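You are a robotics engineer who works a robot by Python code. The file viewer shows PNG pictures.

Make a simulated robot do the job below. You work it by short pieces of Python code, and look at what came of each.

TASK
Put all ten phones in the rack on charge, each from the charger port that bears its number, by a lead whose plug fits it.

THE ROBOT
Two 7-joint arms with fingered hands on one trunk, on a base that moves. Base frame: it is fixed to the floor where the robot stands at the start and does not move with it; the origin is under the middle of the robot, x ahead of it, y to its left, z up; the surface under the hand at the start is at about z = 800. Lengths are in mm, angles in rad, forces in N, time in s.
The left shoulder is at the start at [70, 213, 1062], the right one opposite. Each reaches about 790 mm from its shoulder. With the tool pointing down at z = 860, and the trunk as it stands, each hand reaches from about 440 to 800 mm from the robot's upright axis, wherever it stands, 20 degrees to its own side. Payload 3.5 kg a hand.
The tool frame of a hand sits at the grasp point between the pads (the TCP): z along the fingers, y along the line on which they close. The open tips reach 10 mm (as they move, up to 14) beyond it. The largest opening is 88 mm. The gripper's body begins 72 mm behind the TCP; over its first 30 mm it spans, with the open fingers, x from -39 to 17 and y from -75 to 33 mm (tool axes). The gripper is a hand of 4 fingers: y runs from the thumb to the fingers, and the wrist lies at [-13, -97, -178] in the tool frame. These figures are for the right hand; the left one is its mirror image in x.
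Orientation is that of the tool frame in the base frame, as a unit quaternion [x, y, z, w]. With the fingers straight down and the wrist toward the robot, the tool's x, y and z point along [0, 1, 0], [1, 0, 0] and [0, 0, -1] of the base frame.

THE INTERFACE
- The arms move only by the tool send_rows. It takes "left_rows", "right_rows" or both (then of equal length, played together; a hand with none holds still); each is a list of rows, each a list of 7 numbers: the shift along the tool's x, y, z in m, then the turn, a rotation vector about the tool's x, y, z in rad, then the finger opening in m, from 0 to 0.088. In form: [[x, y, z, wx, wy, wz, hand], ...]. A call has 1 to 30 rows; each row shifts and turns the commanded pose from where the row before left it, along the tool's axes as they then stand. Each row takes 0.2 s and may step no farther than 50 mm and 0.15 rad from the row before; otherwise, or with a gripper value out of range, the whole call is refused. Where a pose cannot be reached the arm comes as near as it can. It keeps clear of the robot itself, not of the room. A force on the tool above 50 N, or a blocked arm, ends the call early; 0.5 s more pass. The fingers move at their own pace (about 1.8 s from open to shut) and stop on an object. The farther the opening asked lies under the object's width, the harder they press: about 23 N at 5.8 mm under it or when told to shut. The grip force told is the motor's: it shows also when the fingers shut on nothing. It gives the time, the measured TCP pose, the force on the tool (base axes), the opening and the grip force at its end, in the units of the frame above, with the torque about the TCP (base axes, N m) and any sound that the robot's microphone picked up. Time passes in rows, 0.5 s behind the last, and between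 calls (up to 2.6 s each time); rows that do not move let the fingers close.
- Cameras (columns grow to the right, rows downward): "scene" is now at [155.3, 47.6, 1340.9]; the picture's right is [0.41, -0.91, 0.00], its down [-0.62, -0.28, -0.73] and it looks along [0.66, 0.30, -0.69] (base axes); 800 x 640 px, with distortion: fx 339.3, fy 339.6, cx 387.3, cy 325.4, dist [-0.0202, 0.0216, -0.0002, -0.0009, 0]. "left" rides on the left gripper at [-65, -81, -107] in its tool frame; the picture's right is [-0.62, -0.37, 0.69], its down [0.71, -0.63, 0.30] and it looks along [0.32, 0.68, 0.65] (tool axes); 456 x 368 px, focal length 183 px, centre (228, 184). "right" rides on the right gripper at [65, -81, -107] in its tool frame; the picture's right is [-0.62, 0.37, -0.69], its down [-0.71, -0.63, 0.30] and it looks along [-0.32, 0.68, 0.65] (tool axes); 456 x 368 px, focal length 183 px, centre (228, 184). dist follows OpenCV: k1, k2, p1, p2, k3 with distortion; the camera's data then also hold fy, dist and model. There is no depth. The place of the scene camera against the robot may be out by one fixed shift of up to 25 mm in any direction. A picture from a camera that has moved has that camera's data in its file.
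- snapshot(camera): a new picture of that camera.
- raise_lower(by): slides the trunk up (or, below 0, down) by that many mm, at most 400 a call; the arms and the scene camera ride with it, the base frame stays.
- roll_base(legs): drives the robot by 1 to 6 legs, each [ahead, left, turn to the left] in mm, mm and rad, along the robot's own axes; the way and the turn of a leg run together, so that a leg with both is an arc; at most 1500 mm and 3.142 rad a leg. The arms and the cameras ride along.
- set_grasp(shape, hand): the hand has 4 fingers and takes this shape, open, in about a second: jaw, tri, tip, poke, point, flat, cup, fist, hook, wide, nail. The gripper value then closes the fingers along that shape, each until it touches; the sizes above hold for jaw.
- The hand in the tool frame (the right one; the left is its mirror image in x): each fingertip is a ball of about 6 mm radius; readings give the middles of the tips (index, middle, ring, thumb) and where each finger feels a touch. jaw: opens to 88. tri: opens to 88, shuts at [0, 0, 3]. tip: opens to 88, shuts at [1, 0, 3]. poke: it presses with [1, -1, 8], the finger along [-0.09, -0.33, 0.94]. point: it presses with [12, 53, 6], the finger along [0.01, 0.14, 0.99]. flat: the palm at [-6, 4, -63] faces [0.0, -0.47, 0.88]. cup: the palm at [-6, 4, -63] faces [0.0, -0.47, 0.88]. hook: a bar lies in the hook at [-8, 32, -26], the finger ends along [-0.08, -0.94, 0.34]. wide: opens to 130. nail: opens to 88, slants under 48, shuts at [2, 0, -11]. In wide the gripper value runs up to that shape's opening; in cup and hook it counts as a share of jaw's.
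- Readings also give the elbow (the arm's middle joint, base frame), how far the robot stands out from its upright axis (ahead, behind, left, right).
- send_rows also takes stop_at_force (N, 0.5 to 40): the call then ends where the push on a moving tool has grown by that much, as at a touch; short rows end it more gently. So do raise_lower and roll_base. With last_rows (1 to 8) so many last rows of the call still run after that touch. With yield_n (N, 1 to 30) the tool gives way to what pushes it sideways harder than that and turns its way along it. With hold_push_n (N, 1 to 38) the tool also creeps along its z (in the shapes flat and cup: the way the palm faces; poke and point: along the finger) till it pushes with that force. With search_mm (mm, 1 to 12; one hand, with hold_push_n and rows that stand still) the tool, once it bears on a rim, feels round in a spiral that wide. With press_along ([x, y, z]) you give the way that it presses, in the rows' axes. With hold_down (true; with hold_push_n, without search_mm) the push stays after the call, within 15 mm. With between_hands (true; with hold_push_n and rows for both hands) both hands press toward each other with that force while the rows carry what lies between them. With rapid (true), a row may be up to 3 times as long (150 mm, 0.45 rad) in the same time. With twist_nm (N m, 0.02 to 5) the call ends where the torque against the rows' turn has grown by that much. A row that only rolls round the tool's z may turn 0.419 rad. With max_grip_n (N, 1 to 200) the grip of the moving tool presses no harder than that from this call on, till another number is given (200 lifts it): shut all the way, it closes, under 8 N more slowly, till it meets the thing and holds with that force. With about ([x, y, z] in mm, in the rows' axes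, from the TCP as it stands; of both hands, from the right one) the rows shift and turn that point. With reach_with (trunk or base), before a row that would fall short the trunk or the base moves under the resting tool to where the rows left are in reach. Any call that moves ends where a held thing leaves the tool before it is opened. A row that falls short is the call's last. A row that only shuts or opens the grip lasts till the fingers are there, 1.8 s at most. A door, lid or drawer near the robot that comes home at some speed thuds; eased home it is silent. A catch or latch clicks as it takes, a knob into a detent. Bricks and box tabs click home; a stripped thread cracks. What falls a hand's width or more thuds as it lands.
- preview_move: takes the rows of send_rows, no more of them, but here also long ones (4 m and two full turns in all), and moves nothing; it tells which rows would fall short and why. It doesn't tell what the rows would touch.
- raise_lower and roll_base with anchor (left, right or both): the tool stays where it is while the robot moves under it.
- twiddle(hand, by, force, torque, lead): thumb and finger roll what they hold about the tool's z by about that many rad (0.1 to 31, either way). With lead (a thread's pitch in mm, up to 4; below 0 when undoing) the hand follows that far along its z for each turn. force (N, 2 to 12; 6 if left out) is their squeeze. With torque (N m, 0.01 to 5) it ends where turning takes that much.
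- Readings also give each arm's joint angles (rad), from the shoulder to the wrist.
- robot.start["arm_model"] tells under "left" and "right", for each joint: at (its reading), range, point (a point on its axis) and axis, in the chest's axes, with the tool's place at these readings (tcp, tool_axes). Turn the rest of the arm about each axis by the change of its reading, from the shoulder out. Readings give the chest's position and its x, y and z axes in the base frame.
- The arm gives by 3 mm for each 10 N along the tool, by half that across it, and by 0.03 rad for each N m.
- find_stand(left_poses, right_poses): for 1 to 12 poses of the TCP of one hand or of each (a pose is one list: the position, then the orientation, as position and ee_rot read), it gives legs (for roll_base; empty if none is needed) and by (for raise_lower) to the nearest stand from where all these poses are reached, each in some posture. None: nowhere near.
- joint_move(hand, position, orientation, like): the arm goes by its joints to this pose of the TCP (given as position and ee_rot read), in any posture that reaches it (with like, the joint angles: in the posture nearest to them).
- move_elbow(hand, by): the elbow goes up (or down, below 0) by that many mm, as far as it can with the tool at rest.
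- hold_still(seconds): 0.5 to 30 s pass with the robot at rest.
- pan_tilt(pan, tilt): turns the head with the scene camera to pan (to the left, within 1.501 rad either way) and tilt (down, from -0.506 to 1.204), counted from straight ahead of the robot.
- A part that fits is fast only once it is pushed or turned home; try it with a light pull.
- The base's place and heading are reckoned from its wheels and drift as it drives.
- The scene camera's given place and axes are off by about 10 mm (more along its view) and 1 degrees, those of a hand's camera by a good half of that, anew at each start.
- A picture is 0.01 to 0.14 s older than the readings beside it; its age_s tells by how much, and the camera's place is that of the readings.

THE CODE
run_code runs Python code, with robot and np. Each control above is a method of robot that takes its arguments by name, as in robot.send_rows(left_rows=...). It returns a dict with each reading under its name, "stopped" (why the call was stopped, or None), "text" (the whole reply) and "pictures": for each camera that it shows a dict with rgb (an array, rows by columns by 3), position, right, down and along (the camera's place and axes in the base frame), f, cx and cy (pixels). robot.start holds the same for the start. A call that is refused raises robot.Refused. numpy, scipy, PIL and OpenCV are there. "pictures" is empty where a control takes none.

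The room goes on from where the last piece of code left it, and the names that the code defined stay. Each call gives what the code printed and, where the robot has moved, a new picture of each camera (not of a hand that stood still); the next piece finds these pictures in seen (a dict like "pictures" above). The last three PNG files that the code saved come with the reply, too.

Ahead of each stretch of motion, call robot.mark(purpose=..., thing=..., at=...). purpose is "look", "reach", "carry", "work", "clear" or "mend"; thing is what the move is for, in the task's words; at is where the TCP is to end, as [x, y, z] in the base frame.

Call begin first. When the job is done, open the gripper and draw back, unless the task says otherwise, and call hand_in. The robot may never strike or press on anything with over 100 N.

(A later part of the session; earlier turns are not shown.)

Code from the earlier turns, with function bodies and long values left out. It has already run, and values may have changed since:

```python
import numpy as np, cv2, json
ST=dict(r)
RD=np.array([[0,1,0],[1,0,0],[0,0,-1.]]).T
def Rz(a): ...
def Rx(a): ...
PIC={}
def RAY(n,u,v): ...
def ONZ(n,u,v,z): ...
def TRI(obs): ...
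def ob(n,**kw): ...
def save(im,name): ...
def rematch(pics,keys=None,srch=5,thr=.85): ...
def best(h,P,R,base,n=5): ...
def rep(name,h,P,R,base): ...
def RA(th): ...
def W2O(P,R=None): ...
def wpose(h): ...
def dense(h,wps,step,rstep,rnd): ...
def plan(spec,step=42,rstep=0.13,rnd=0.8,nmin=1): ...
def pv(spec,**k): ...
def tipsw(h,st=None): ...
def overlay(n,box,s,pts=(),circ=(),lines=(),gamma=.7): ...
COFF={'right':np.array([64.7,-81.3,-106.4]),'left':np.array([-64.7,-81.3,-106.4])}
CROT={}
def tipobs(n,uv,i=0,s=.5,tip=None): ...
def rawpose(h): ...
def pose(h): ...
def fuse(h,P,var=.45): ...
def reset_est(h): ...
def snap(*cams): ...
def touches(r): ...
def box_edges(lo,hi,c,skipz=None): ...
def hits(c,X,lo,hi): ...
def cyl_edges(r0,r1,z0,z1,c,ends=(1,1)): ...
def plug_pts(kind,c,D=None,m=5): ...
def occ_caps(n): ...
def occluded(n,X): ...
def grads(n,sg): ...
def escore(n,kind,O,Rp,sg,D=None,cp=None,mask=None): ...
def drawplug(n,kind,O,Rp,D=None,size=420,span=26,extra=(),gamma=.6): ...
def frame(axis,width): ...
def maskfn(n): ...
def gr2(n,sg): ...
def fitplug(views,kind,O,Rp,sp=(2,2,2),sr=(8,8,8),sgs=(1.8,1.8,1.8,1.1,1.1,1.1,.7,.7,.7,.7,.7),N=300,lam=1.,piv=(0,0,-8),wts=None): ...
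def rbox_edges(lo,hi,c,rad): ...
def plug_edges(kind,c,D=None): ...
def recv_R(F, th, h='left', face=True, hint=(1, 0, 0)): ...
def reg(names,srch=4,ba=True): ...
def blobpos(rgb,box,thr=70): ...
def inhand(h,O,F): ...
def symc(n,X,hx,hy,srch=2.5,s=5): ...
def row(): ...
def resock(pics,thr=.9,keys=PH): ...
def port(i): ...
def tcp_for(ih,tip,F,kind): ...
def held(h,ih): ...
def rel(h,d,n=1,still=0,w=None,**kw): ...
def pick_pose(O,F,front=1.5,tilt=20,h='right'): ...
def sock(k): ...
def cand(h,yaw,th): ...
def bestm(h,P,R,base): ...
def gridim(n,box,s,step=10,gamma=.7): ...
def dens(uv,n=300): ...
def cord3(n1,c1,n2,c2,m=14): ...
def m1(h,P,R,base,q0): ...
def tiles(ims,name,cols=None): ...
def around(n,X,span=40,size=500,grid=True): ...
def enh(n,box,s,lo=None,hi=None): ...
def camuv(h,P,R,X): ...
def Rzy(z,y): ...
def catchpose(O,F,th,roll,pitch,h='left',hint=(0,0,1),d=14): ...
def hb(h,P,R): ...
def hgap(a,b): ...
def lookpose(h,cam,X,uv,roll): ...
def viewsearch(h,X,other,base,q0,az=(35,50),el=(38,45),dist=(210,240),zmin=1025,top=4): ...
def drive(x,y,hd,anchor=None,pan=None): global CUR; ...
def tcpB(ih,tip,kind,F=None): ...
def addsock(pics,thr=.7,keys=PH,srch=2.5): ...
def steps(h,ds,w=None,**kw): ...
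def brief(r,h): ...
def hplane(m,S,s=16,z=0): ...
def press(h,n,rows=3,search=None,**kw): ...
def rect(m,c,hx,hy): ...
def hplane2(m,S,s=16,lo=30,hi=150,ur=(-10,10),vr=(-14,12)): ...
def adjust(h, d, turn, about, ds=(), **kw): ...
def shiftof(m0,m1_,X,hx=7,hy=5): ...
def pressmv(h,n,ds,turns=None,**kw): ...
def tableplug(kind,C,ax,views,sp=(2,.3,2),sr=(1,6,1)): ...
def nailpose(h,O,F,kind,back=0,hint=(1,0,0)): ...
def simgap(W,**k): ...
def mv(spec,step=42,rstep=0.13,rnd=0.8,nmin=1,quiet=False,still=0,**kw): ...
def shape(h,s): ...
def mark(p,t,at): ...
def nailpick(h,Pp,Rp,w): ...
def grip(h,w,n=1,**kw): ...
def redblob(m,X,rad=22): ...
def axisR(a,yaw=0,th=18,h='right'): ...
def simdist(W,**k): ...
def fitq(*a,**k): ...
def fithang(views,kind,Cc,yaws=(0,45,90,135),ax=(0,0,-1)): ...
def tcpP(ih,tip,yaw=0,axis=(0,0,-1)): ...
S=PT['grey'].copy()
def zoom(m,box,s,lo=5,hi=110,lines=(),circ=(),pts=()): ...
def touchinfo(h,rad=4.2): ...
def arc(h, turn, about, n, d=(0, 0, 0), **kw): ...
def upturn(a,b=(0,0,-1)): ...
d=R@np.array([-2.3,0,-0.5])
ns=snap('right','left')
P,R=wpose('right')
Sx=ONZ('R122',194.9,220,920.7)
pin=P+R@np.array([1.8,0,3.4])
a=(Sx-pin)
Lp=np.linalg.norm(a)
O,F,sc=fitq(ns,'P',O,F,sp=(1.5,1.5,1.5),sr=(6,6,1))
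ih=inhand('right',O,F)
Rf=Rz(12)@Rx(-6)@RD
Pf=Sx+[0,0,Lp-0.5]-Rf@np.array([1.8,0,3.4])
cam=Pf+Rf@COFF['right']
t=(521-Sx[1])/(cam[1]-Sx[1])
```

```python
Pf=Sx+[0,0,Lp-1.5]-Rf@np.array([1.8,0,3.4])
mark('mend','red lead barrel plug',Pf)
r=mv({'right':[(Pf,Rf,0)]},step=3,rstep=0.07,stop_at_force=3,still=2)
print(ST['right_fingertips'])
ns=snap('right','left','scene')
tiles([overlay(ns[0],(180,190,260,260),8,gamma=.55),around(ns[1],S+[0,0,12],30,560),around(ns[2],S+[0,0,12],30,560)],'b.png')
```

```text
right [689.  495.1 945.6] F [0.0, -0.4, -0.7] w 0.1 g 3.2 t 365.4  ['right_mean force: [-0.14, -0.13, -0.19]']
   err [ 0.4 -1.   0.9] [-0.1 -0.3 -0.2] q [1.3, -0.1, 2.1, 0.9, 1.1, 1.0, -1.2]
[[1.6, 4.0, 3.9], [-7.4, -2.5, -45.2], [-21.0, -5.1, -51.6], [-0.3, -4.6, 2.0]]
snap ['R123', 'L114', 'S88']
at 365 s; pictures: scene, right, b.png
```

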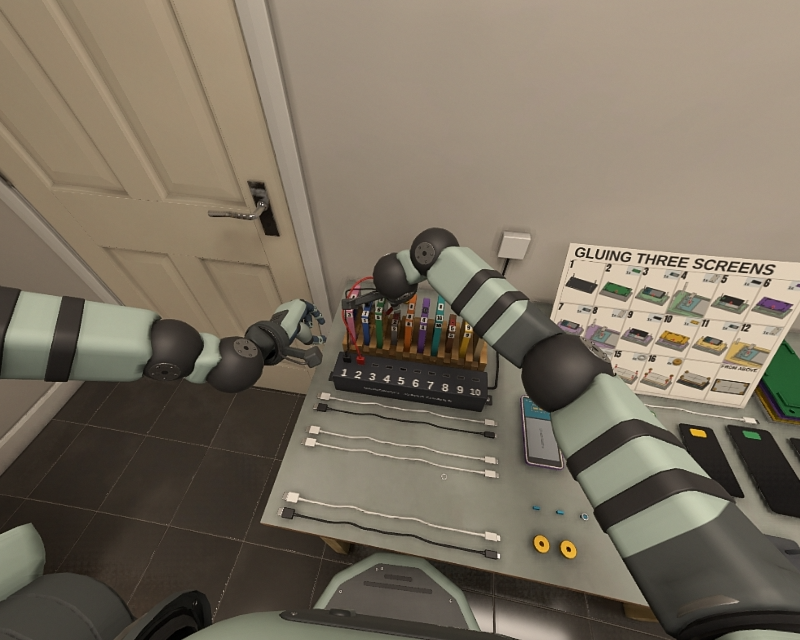

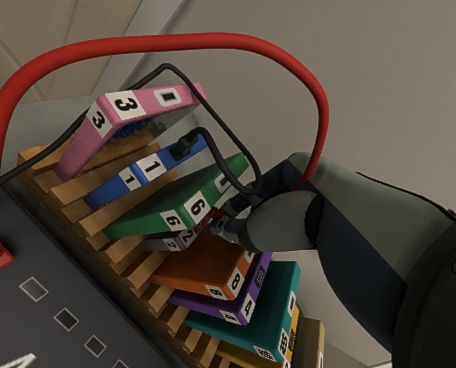

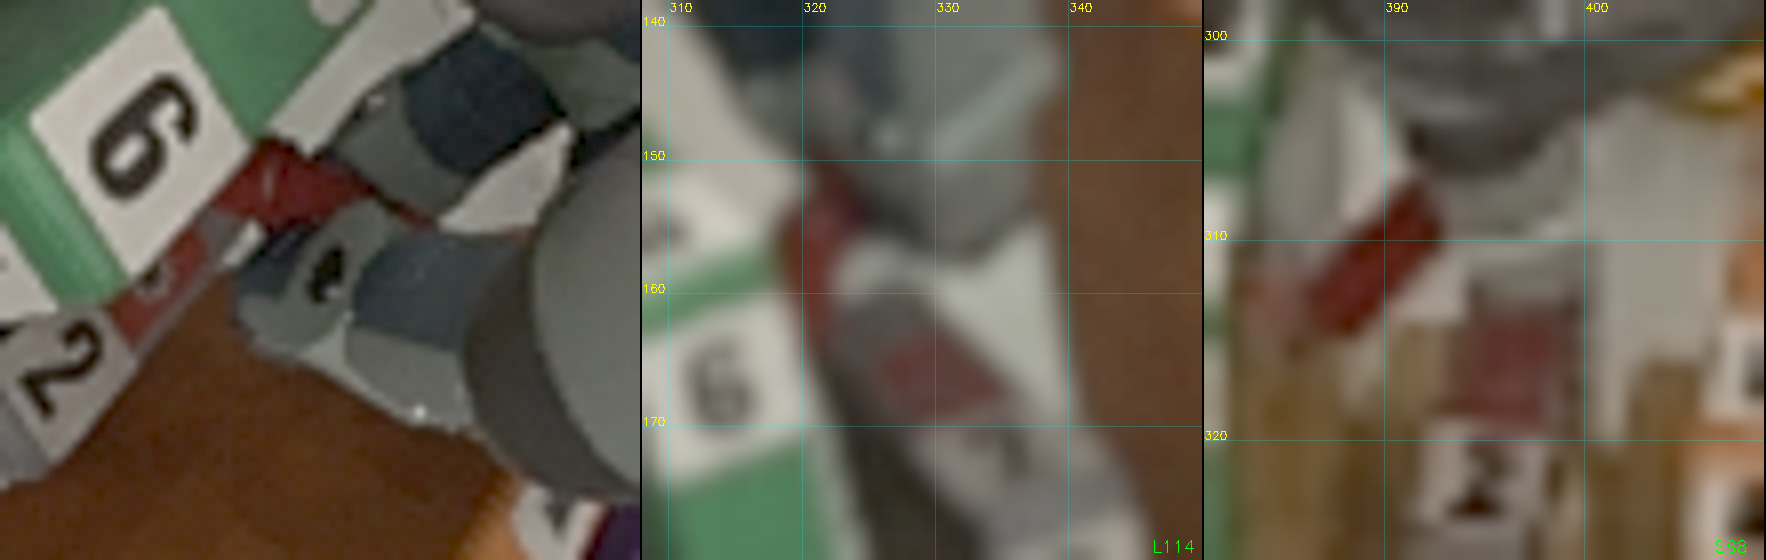

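```python
P,R=wpose('right')
top=TRI({'R123':(180+272/8,190+178/8),'L114':(321.5,154.5),'S88':(392.5+1.0,308)})
fr=TRI({'L114':(320.5,165),'S88':(386.5+1.0,314)})
print(top,fr,np.linalg.norm(top-fr),R.T@(top-P))
a0=(fr-top)/np.linalg.norm(fr-top)
O,F,sc=fitq(['R123','L114','S88'],'P',top+20*a0,frame(a0,[1,0,0]),sp=(2,2,2),sr=(8,8,1)); print(O,F[:,2],sc)
ih=inhand('right',O,F)
tiles([drawplug(n,'P',O,F,size=420) for n in ['R123','L114','S88']],'a.png')
tiles([overlay('L114',(180,0,456,300),3),overlay('S88',(320,250,450,390),6.4)],'b.png')
```

```text
[692.56 502.87 940.85] [677.49 512.01 936.41] 18.167870214096837 [7.22 4.79 4.02]
[674.95 514.14 937.78] [-0.83  0.52 -0.2 ] 99.2
in hand right [ 22.11 -10.12   5.5 ] axis [ 0.69 -0.71  0.13] width [0.65 0.69 0.31]
at 365 s; pictures: a.png, b.png
```

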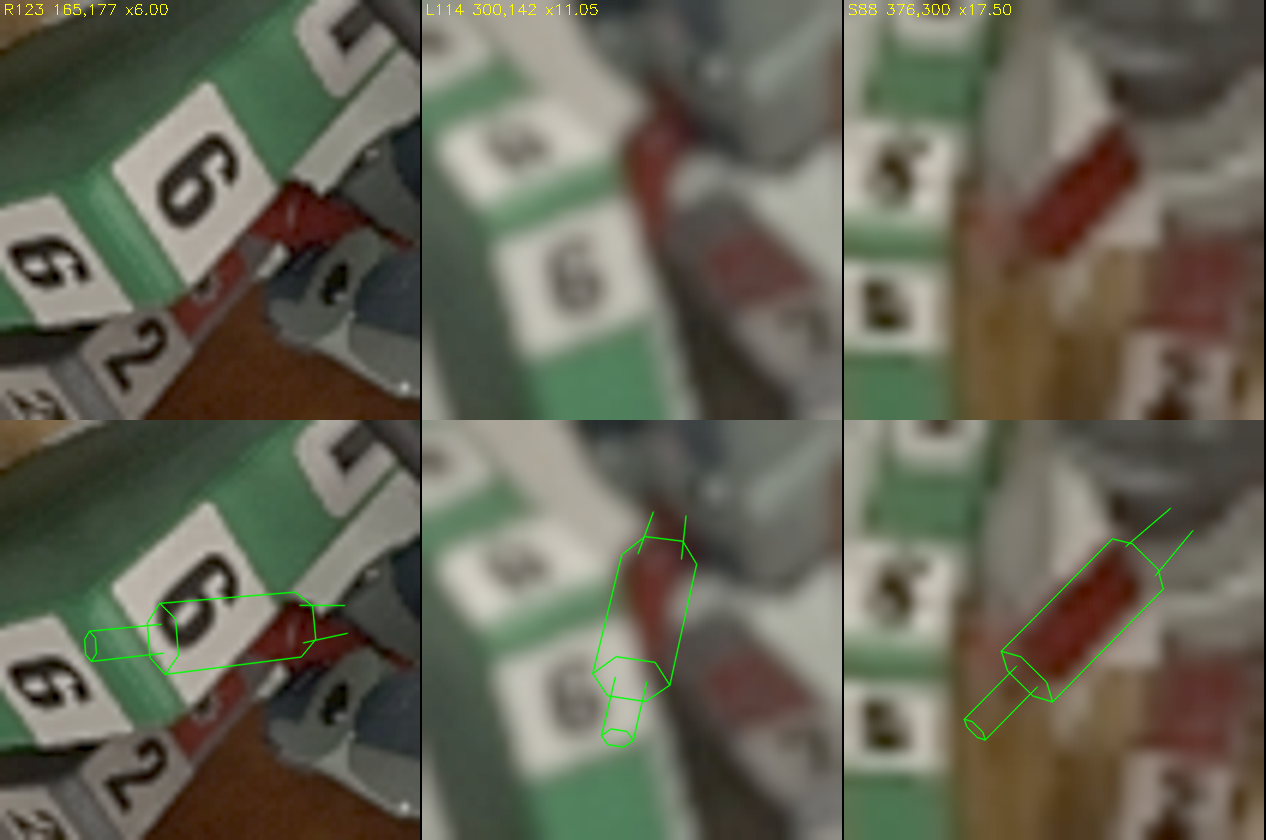

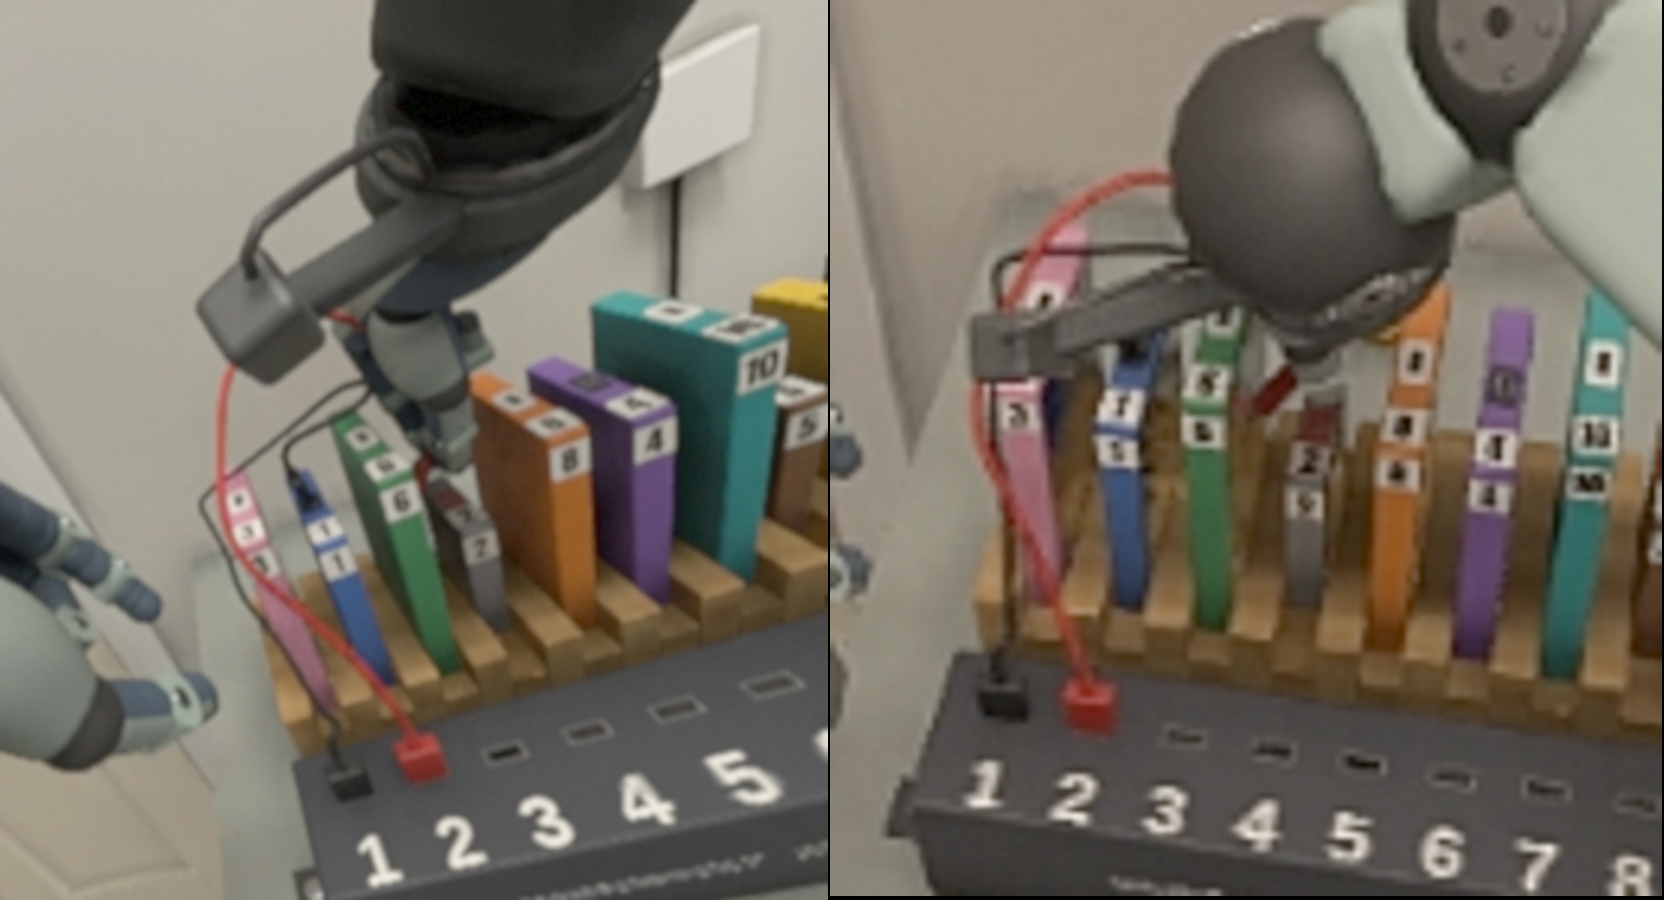

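```python
tiles([gridim('R123',(0,0,360,280),2.6,20),gridim('L114',(220,60,380,280),3.3,20)],'a.png')
tiles([gridim('S88',(330,260,420,380),7,10)],'b.png')
```

```text
at 365 s; pictures: a.png, b.png
```

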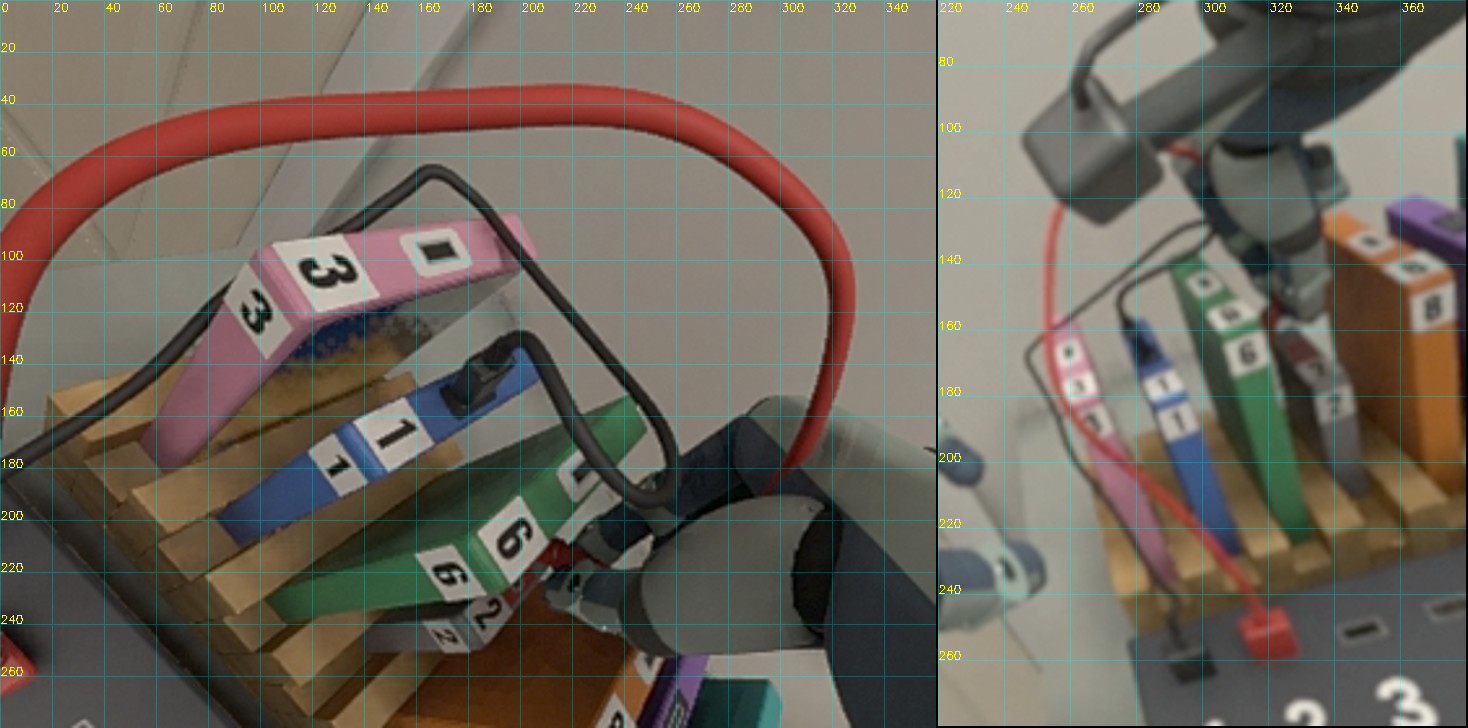

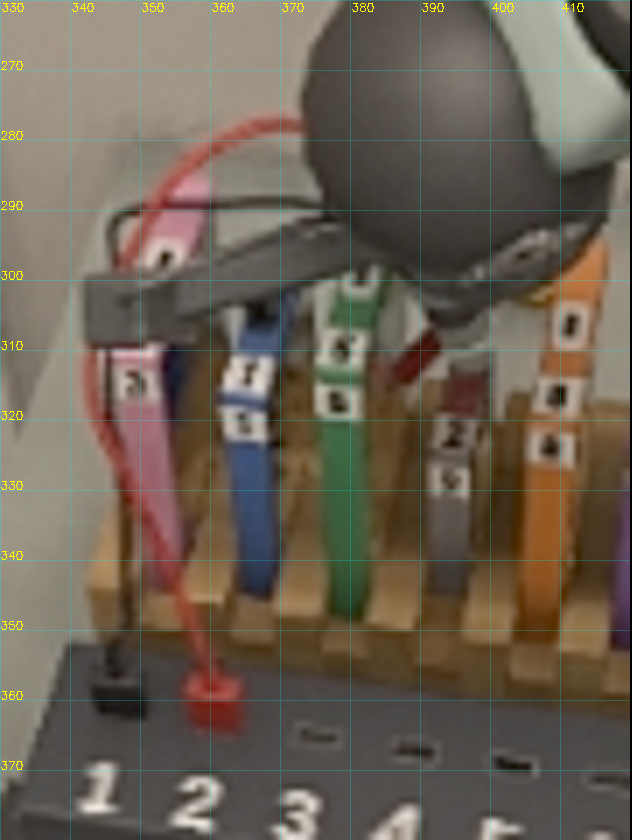

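```python
def toolpt(h,u,v,y=-1.0):
    d=CROT[h]@np.array([(u-228)/183,(v-184)/183,1]);o=np.array(COFF[h]);return o+d*(y-o[1])/d[1]
im=gridim('R123',(195,195,245,235),20,5,gamma=.45);im2=gridim('R117',(195,200,245,240),20,5,gamma=.45);tiles([im,im2],'a.png')
for uv in [(214,212),(224,214.5),(233,217.5)]: print(uv,toolpt('right',*uv).round(1),toolpt('right',*uv,y=2).round(1))
for uv in [(205,220.5),(223,220.5),(232,222)]: print(uv,toolpt('right',*uv).round(1))
```

```text
(214, 212) [ 8.9 -1.   2. ] [6.8 2.  6.1]
(224, 214.5) [ 3.8 -1.  -4.9] [ 1.6  2.  -1.1]
(233, 217.5) [ -1.2  -1.  -10.4] [-3.7  2.  -6.8]
(205, 220.5) [ 3.2 -1.  19.7]
(223, 220.5) [-1.6 -1.   1.3]
(232, 222) [-5.3 -1.  -5.7]
at 365 s; pictures: a.png
```

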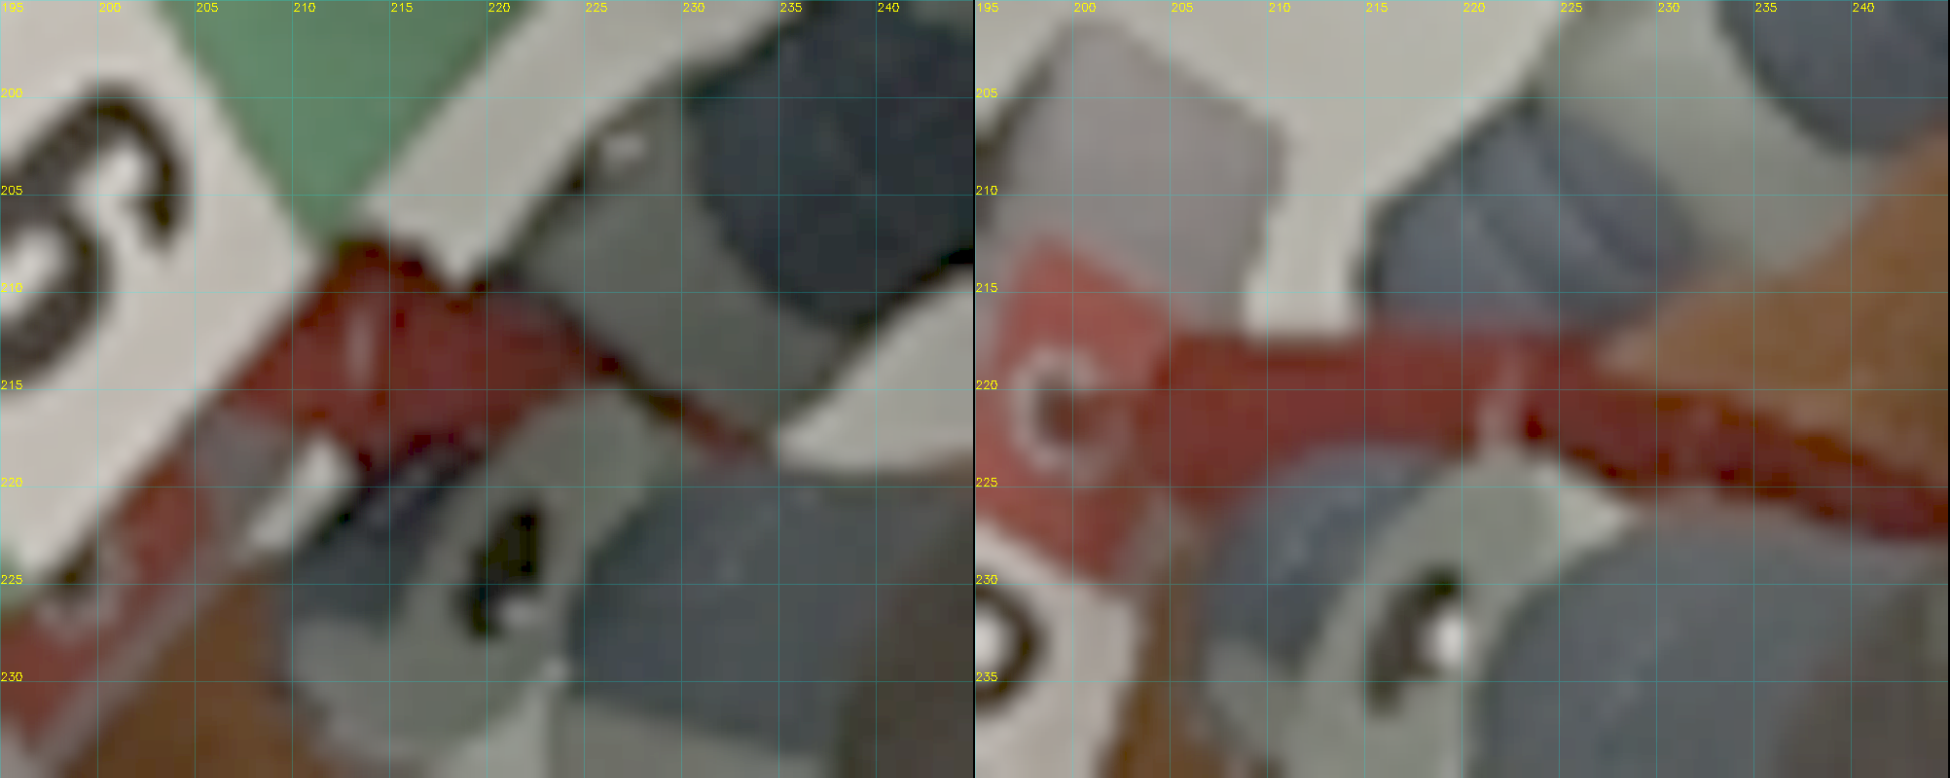

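```python
def toolpt(n,u,v,y=-1.0,h=None):
    h=h or PIC[n]['cam'];P,R=PIC[n]['hands'][h];o,d=RAY(n,u,v);o=R.T@(o-P);d=R.T@d;return o+d*(y-o[1])/d[1]
print([toolpt('R117',*uv).round(1).tolist() for uv in [(205,222),(223,222)]])
print([toolpt('R123',*uv).round(1).tolist() for uv in [(214,212),(224,214.5),(233,217.5)]])
mark('mend','red lead barrel plug',wpose('right')[0])
r=grip('right',9,1,max_grip_n=8)
ns=snap('right','left','scene')
tiles([gridim(ns[0],(195,195,245,235),14,5,gamma=.45),around(ns[1],S+[0,8,16],30,560),around(ns[2],S+[0,8,16],30,560)],'a.png')
```

```text
[[4.2, -1.0, 16.2], [-0.6, -1.0, -1.7]]
[[11.0, -1.0, -2.4], [6.1, -1.0, -9.0], [1.2, -1.0, -14.2]]
right [689.2 495.3 945.6] F [-0.6, -0.6, 1.0] w 9.3 g 0.1 t 366.4  ['right_mean force: [-0.02, -0.06, 0.25]']
   tips [[1.1, 11.4, 2.1], [-6.5, -3.3, -38.7], [-21.3, -6.3, -45.9], [0.1, -11.6, 1.7]]
snap ['R124', 'L115', 'S89']
at 367 s; pictures: scene, right, a.png
```

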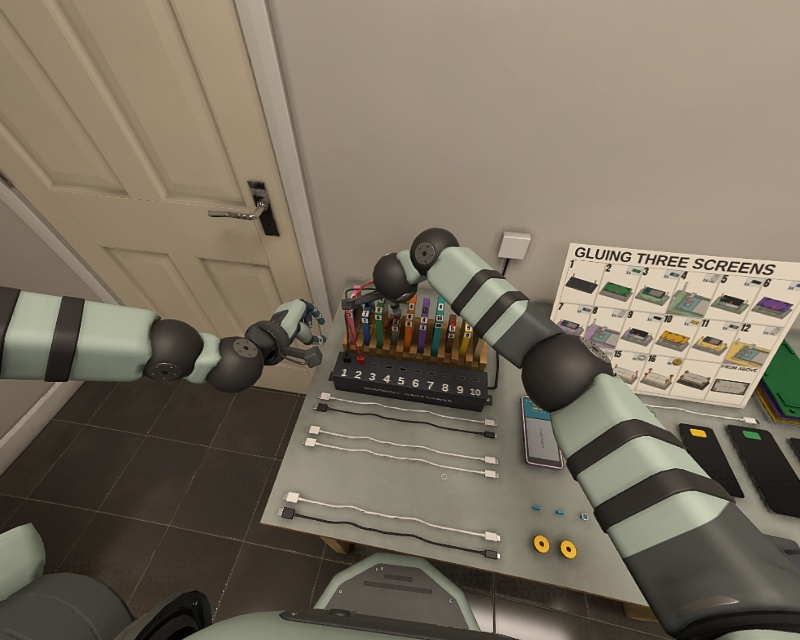

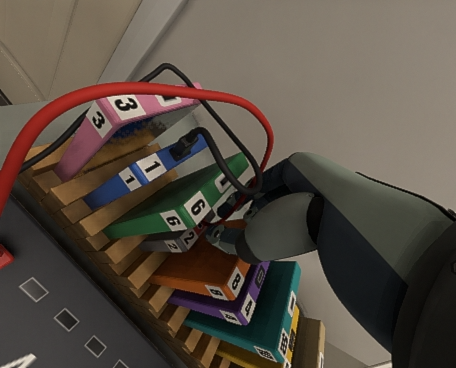

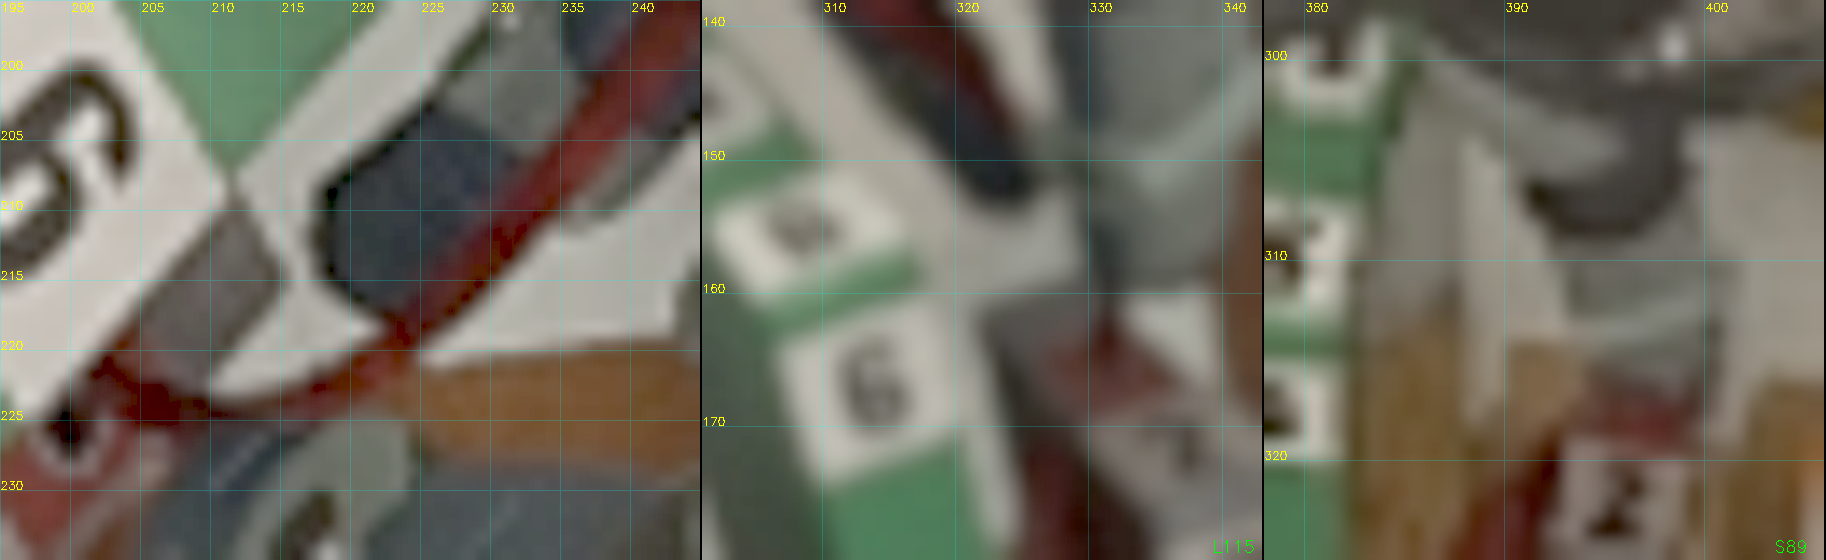

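```python
tiles([gridim('R124',(180,70,300,250),5,10,gamma=.5),gridim('L115',(270,100,360,200),9,10,gamma=.4)],'a.png')
tiles([gridim('S89',(335,265,415,365),9,10,gamma=.5)],'b.png')
```

```text
at 367 s; pictures: a.png, b.png
```

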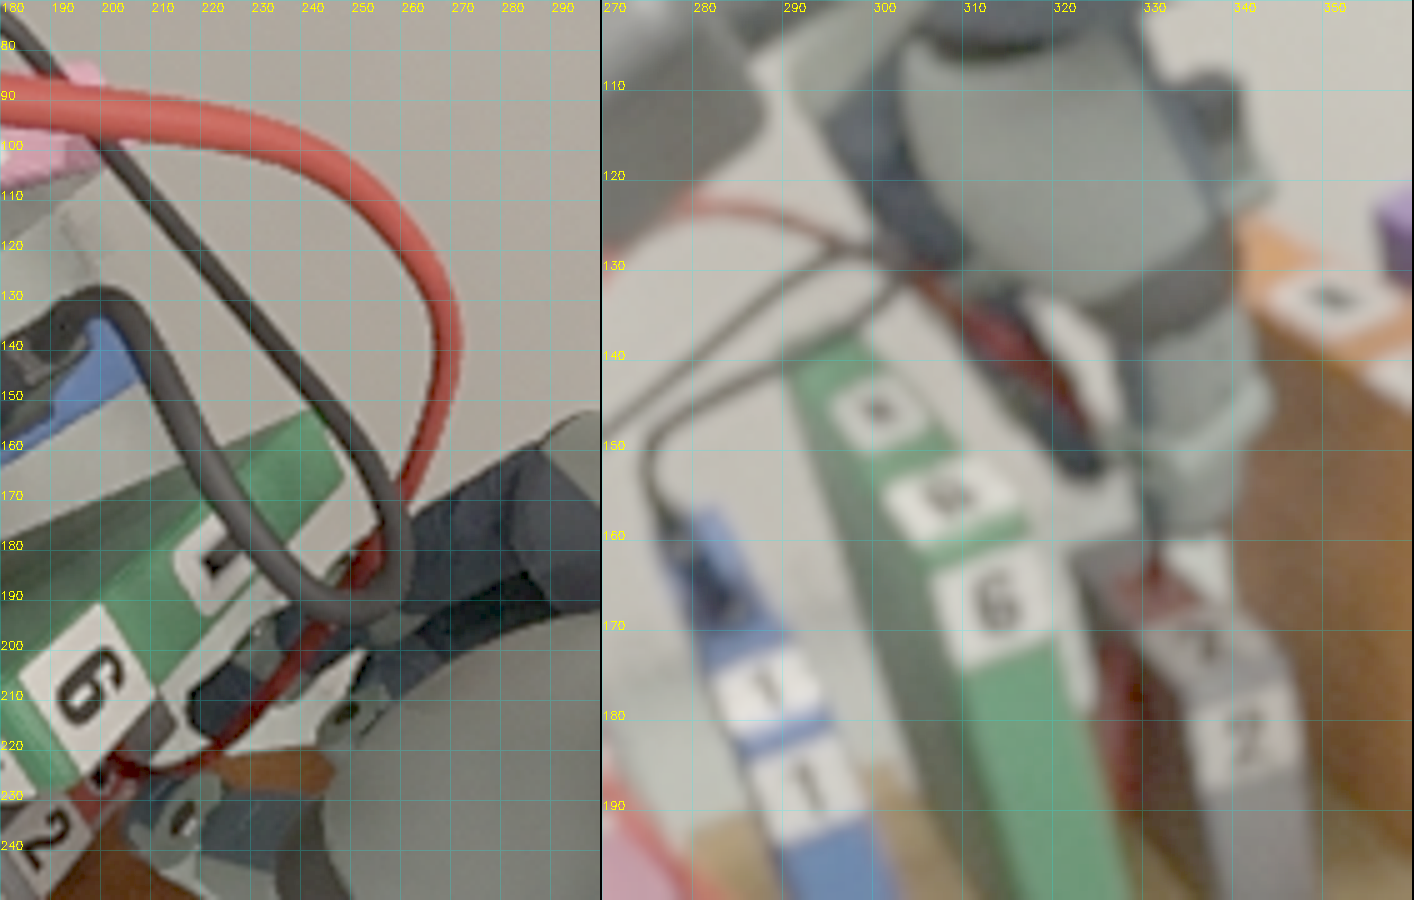

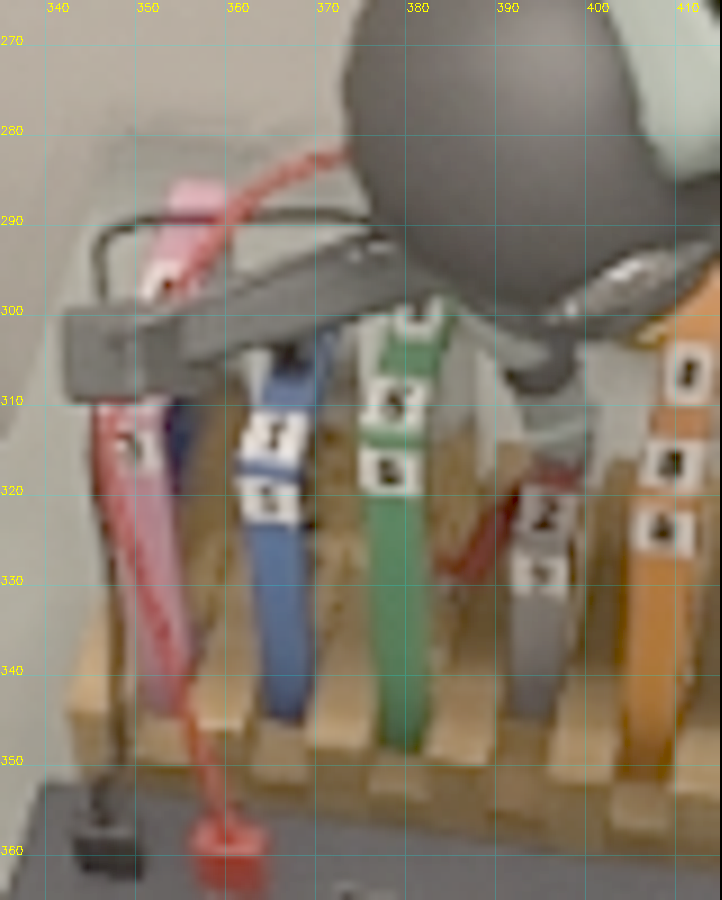

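```python
P,R=wpose('right')
Cr=cord3('R124',[(180,90),(228,95),(255,110),(269,135),(266,155),(258,172),(243,197),(232,210),(222,220),(212,224)],'L115',[(262,133),(272,126),(282,123),(296,127),(306,132),(315,139),(323,147),(328,153),(331,160),(331,165)],m=16)
for c in Cr: print(c.round(1),(R.T@(c[:3]-P)).round(1))
Cb=cord3('R124',[(188,136),(200,130),(210,143),(222,168),(236,187),(250,193),(259,180),(248,155),(225,125),(200,98),(180,75)],'L115',[(277,160),(275,151),(280,145),(290,140),(298,137),(302,131),(297,127),(288,134),(278,142),(268,149),(255,160)],m=14)
print(Cb.round(0))
print(TRI({'L115':(327.5,180),'S89':(389.5+1,324.5)}))
```

```text
[ 600.6  554.1 1042.     0.     0. ] [  65.4  -74.2 -104.1]
[ 601.7  554.2 1041.7    0.     1.1] [  65.4  -73.2 -103.7]
[ 603.2  554.3 1041.1    0.     2.7] [  65.2  -71.6 -103.1]
[ 606.1  554.5 1040.1    0.     5.8] [  64.9  -68.8 -102.1]
[ 611.8  554.7 1038.1    0.    11.9] [ 64.1 -63.2 -99.9]
[ 621.8  554.4 1034.5    0.    22.5] [ 62.1 -53.5 -96.1]
[ 641.9  552.3 1027.4    0.1   43.9] [ 56.7 -34.3 -88.3]
[ 669.   546.3 1017.3    0.1   73.5] [ 46.4  -9.  -76.9]
[1173.   458.9  807.2    0.   626.4] [-119.8  465.4  153.5]
[ 714.4  525.3  989.7    0.  1124.4] [ 19.6  31.  -46.3]
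[ 726.1  514.2  974.4    0.  1146.6] [  7.9  40.  -29.6]
[ 714.8  509.2  970.     0.  1159.6] [  5.8  28.  -25. ]
[ 697.   508.4  970.8    0.  1177.5] [  8.6  10.4 -26.2]
[ 688.8  505.3  965.1    0.  1187.9] [  7.9   1.7 -20.4]
[ 680.3  503.   959.7    0.  1198.2] [  7.9  -7.1 -15. ]
[ 687.2  495.   936.1    0.  1224.1] [ 1.1 -2.1  9.4]
[[ 682.  562.  966.    0.    0.]
 [ 666.  558.  990.    0.   29.]
 [ 656.  549.  998.    0.   45.]
 [ 654.  542.  999.    0.   52.]
 [ 659.  533.  996.    0.   63.]
 [ 660.  526. 1001.    0.   72.]
 [ 669.  527. 1003.    0.   82.]
 [ 682.  533.  998.    0.   97.]
 [ 704.  541.  983.    0.  125.]
 [ 706.  553.  979.    0.  137.]
 [ 703.  564.  978.    0.  149.]
 [ 697.  574.  977.    0.  161.]
 [ 696.  585.  974.    0.  172.]
 [ 685.  590.  978.    2.  185.]]
[677.64 506.54 905.54]
at 367 s; pictures: none, as the robot has not moved
```

```python
print(toolpt('R124',222,220,y=0),toolpt('R124',218,222,y=0),toolpt('R124',228,214,y=0))
r=grip('right',0,1,max_grip_n=6)
ns=snap('right','left')
tiles([gridim(ns[0],(195,195,245,235),14,5,gamma=.45),around(ns[1],S+[0,4,10],35,560)],'a.png')
```

```text
[ 0.79  0.   -1.19] [-0.14  0.    4.5 ] [  4.77   0.   -11.6 ]
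right [689.2 495.3 945.6] F [-0.5, -0.8, 0.1] w 0.0 g 6.1 t 368.0  ['right_mean force: [0.08, -0.12, 0.43]']
   tips [[2.0, 3.6, 3.8], [-7.3, -3.0, -40.3], [-21.3, -6.3, -45.9], [0.4, -6.6, 4.2]]
snap ['R125', 'L116']
at 369 s; pictures: scene, right, a.png
```

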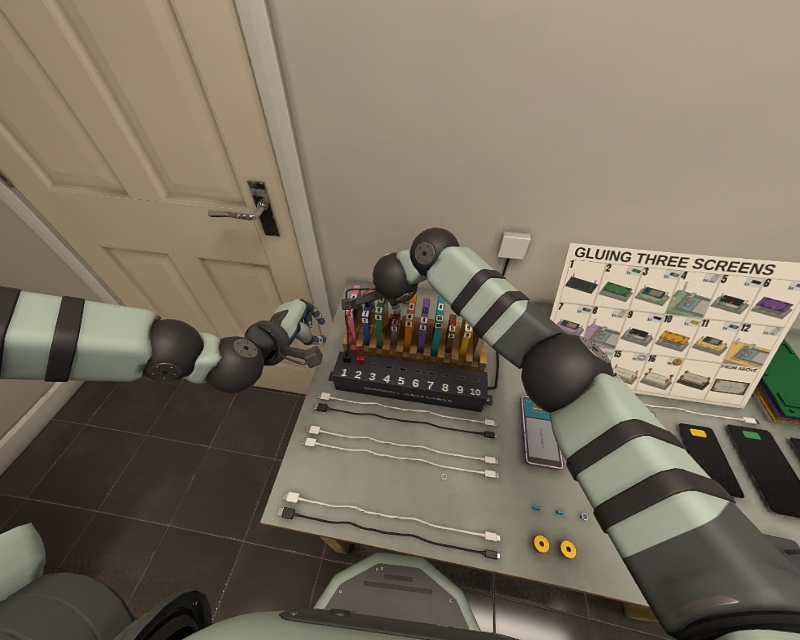

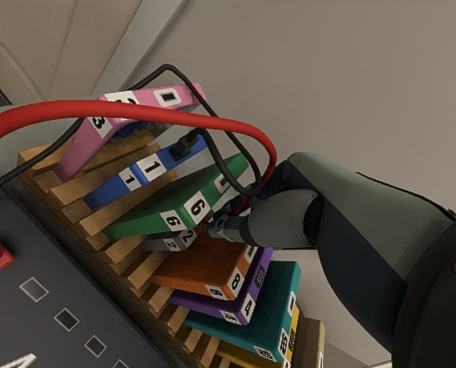

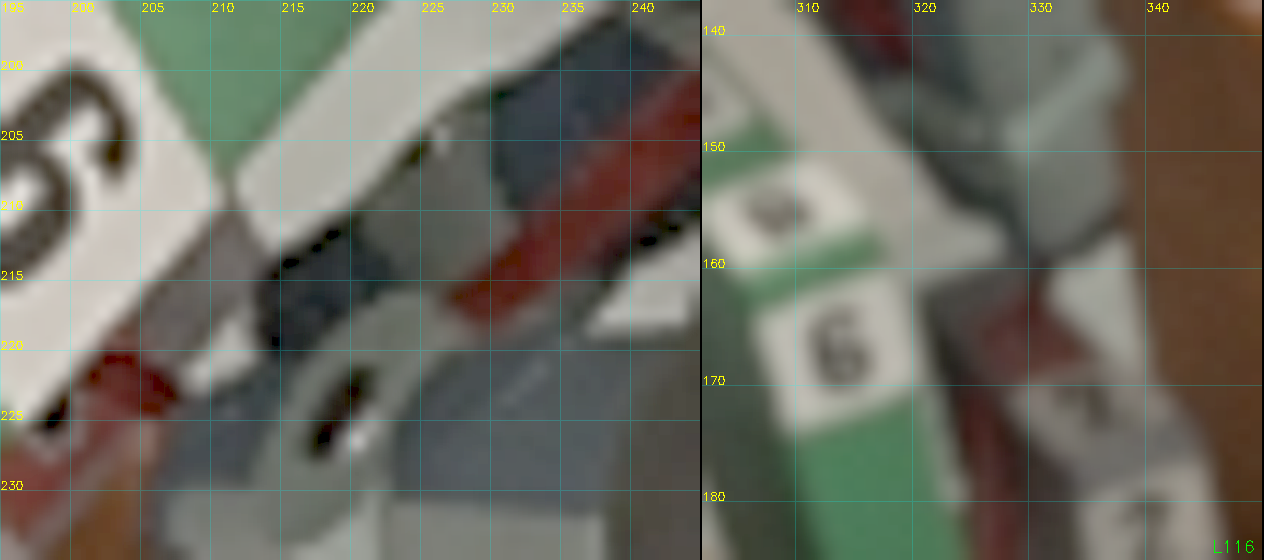

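```python
P,R=wpose('right')
mark('mend','red lead barrel plug',P+[0,-2,35])
r=steps('right',[(0,0,8),(0,-1,12),(0,-1,15)],stop_at_force=2.5)
ns=snap('right','left','scene')
tiles([gridim(ns[0],(170,180,270,260),7,10,gamma=.45),around(ns[1],S+[0,4,20],50,560),around(ns[2],S+[0,4,20],50,560)],'a.png')
```

```text
right [687.9 494.1 980.2] F [0.6, -0.5, 0.4] w 0.0 g 5.7 t 371.0  []
   moved [-1.34 -1.21 34.61]
snap ['R126', 'L117', 'S90']
at 371 s; pictures: scene, right, a.png
```

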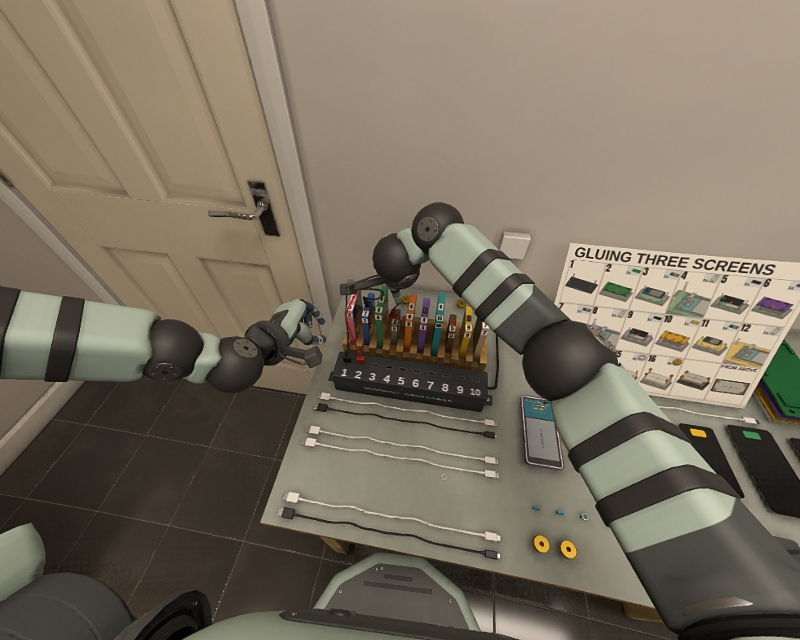

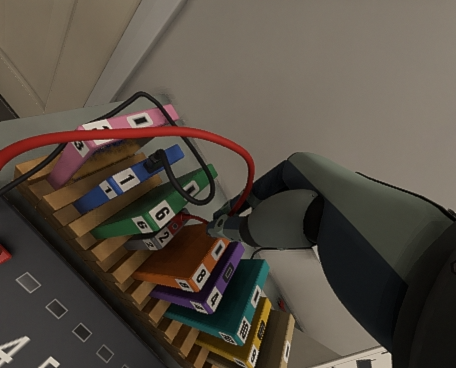

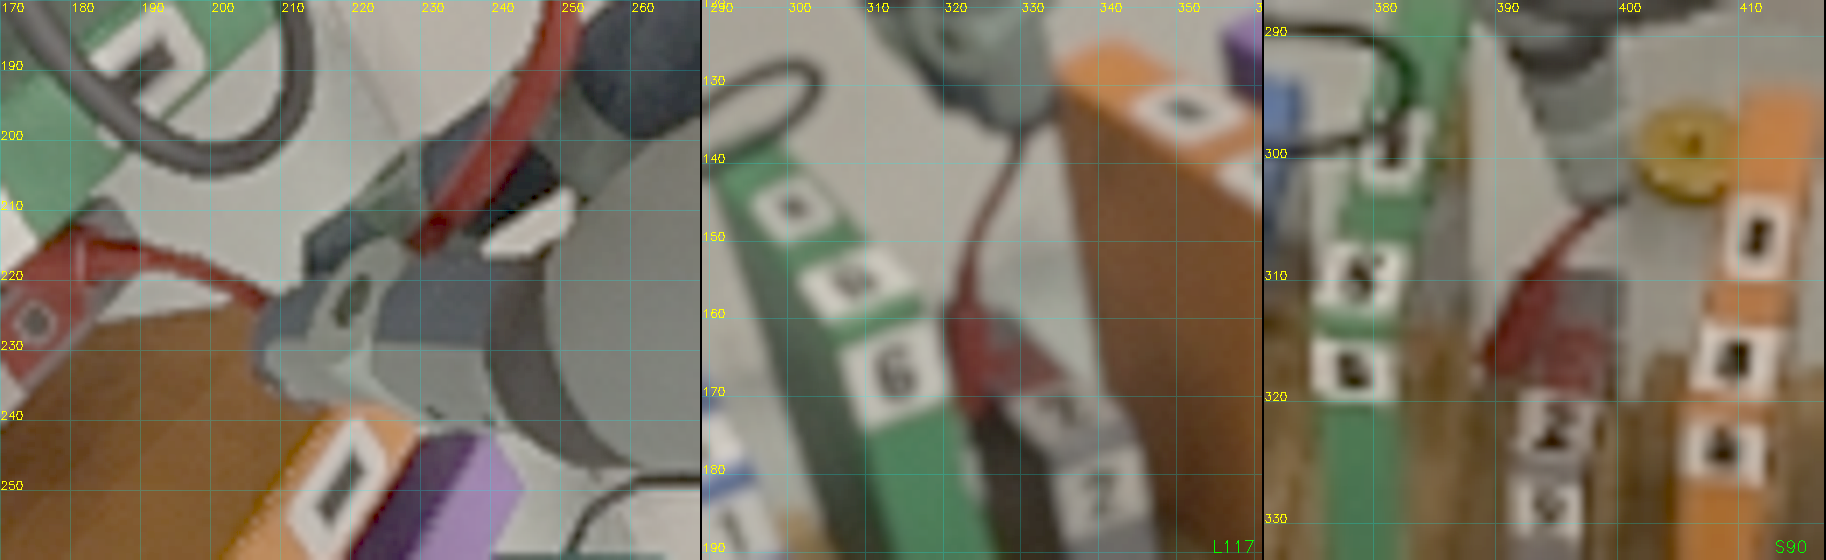

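```python
P,R=wpose('right')
R1_=Rx(25)@RD
W={'right':[(P+[0,-3,40],Rz(8)@Rx(3)@RD,0),(np.array([650,470,1040.]),Rx(15)@RD,0),(np.array([590,440,1035.]),R1_,0)]}
pv(W,step=25); simgap(W,step=25)
mark('mend','red lead barrel plug',W['right'][-1][0])
r=mv(W,step=25)
ns=snap('right','left','scene')
```

```text
8 rows: ['every row is in reach']
gaps [57, 75, 89, 87, 84, 82, 84, 87]
right [ 589.5  436.5 1036.2] F [-0.2, 0.2, 0.2] w 0.0 g 5.7 t 373.3  []
   err [-0.5 -3.5  1.2] [-0.1  0.4 -0.3] q [1.5, 0.5, 1.9, 1.9, 1.4, 0.6, -0.0]
snap ['R127', 'L118', 'S91']
at 373 s; pictures: scene, right
```

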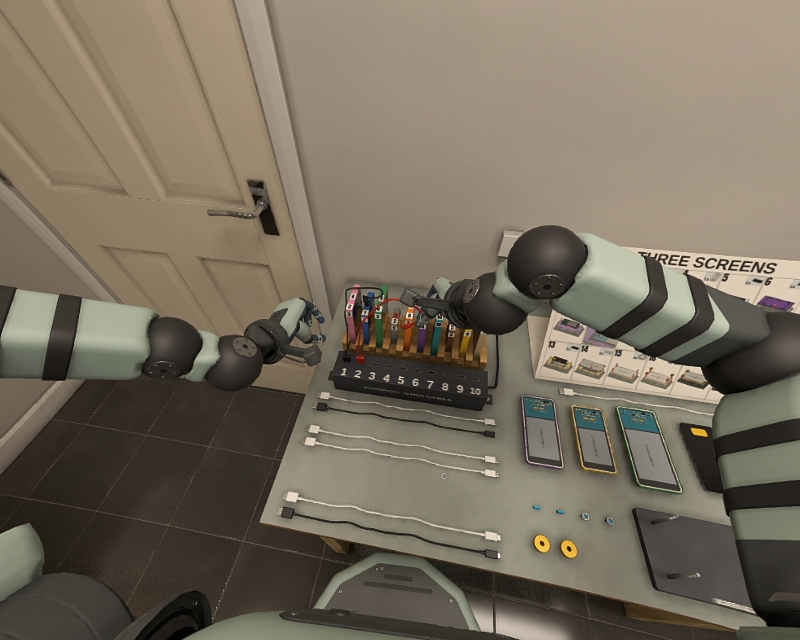

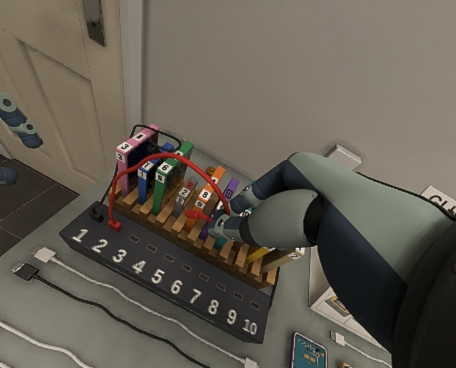

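```python
tiles([gridim('R127',(90,130,260,260),5.6,10,gamma=.6),gridim('S91',(345,270,445,375),7,10,gamma=.6)],'a.png')
tiles([gridim('L118',(228,0,456,300),3.2,20,gamma=.6)],'b.png')
```

```text
at 373 s; pictures: a.png, b.png
```

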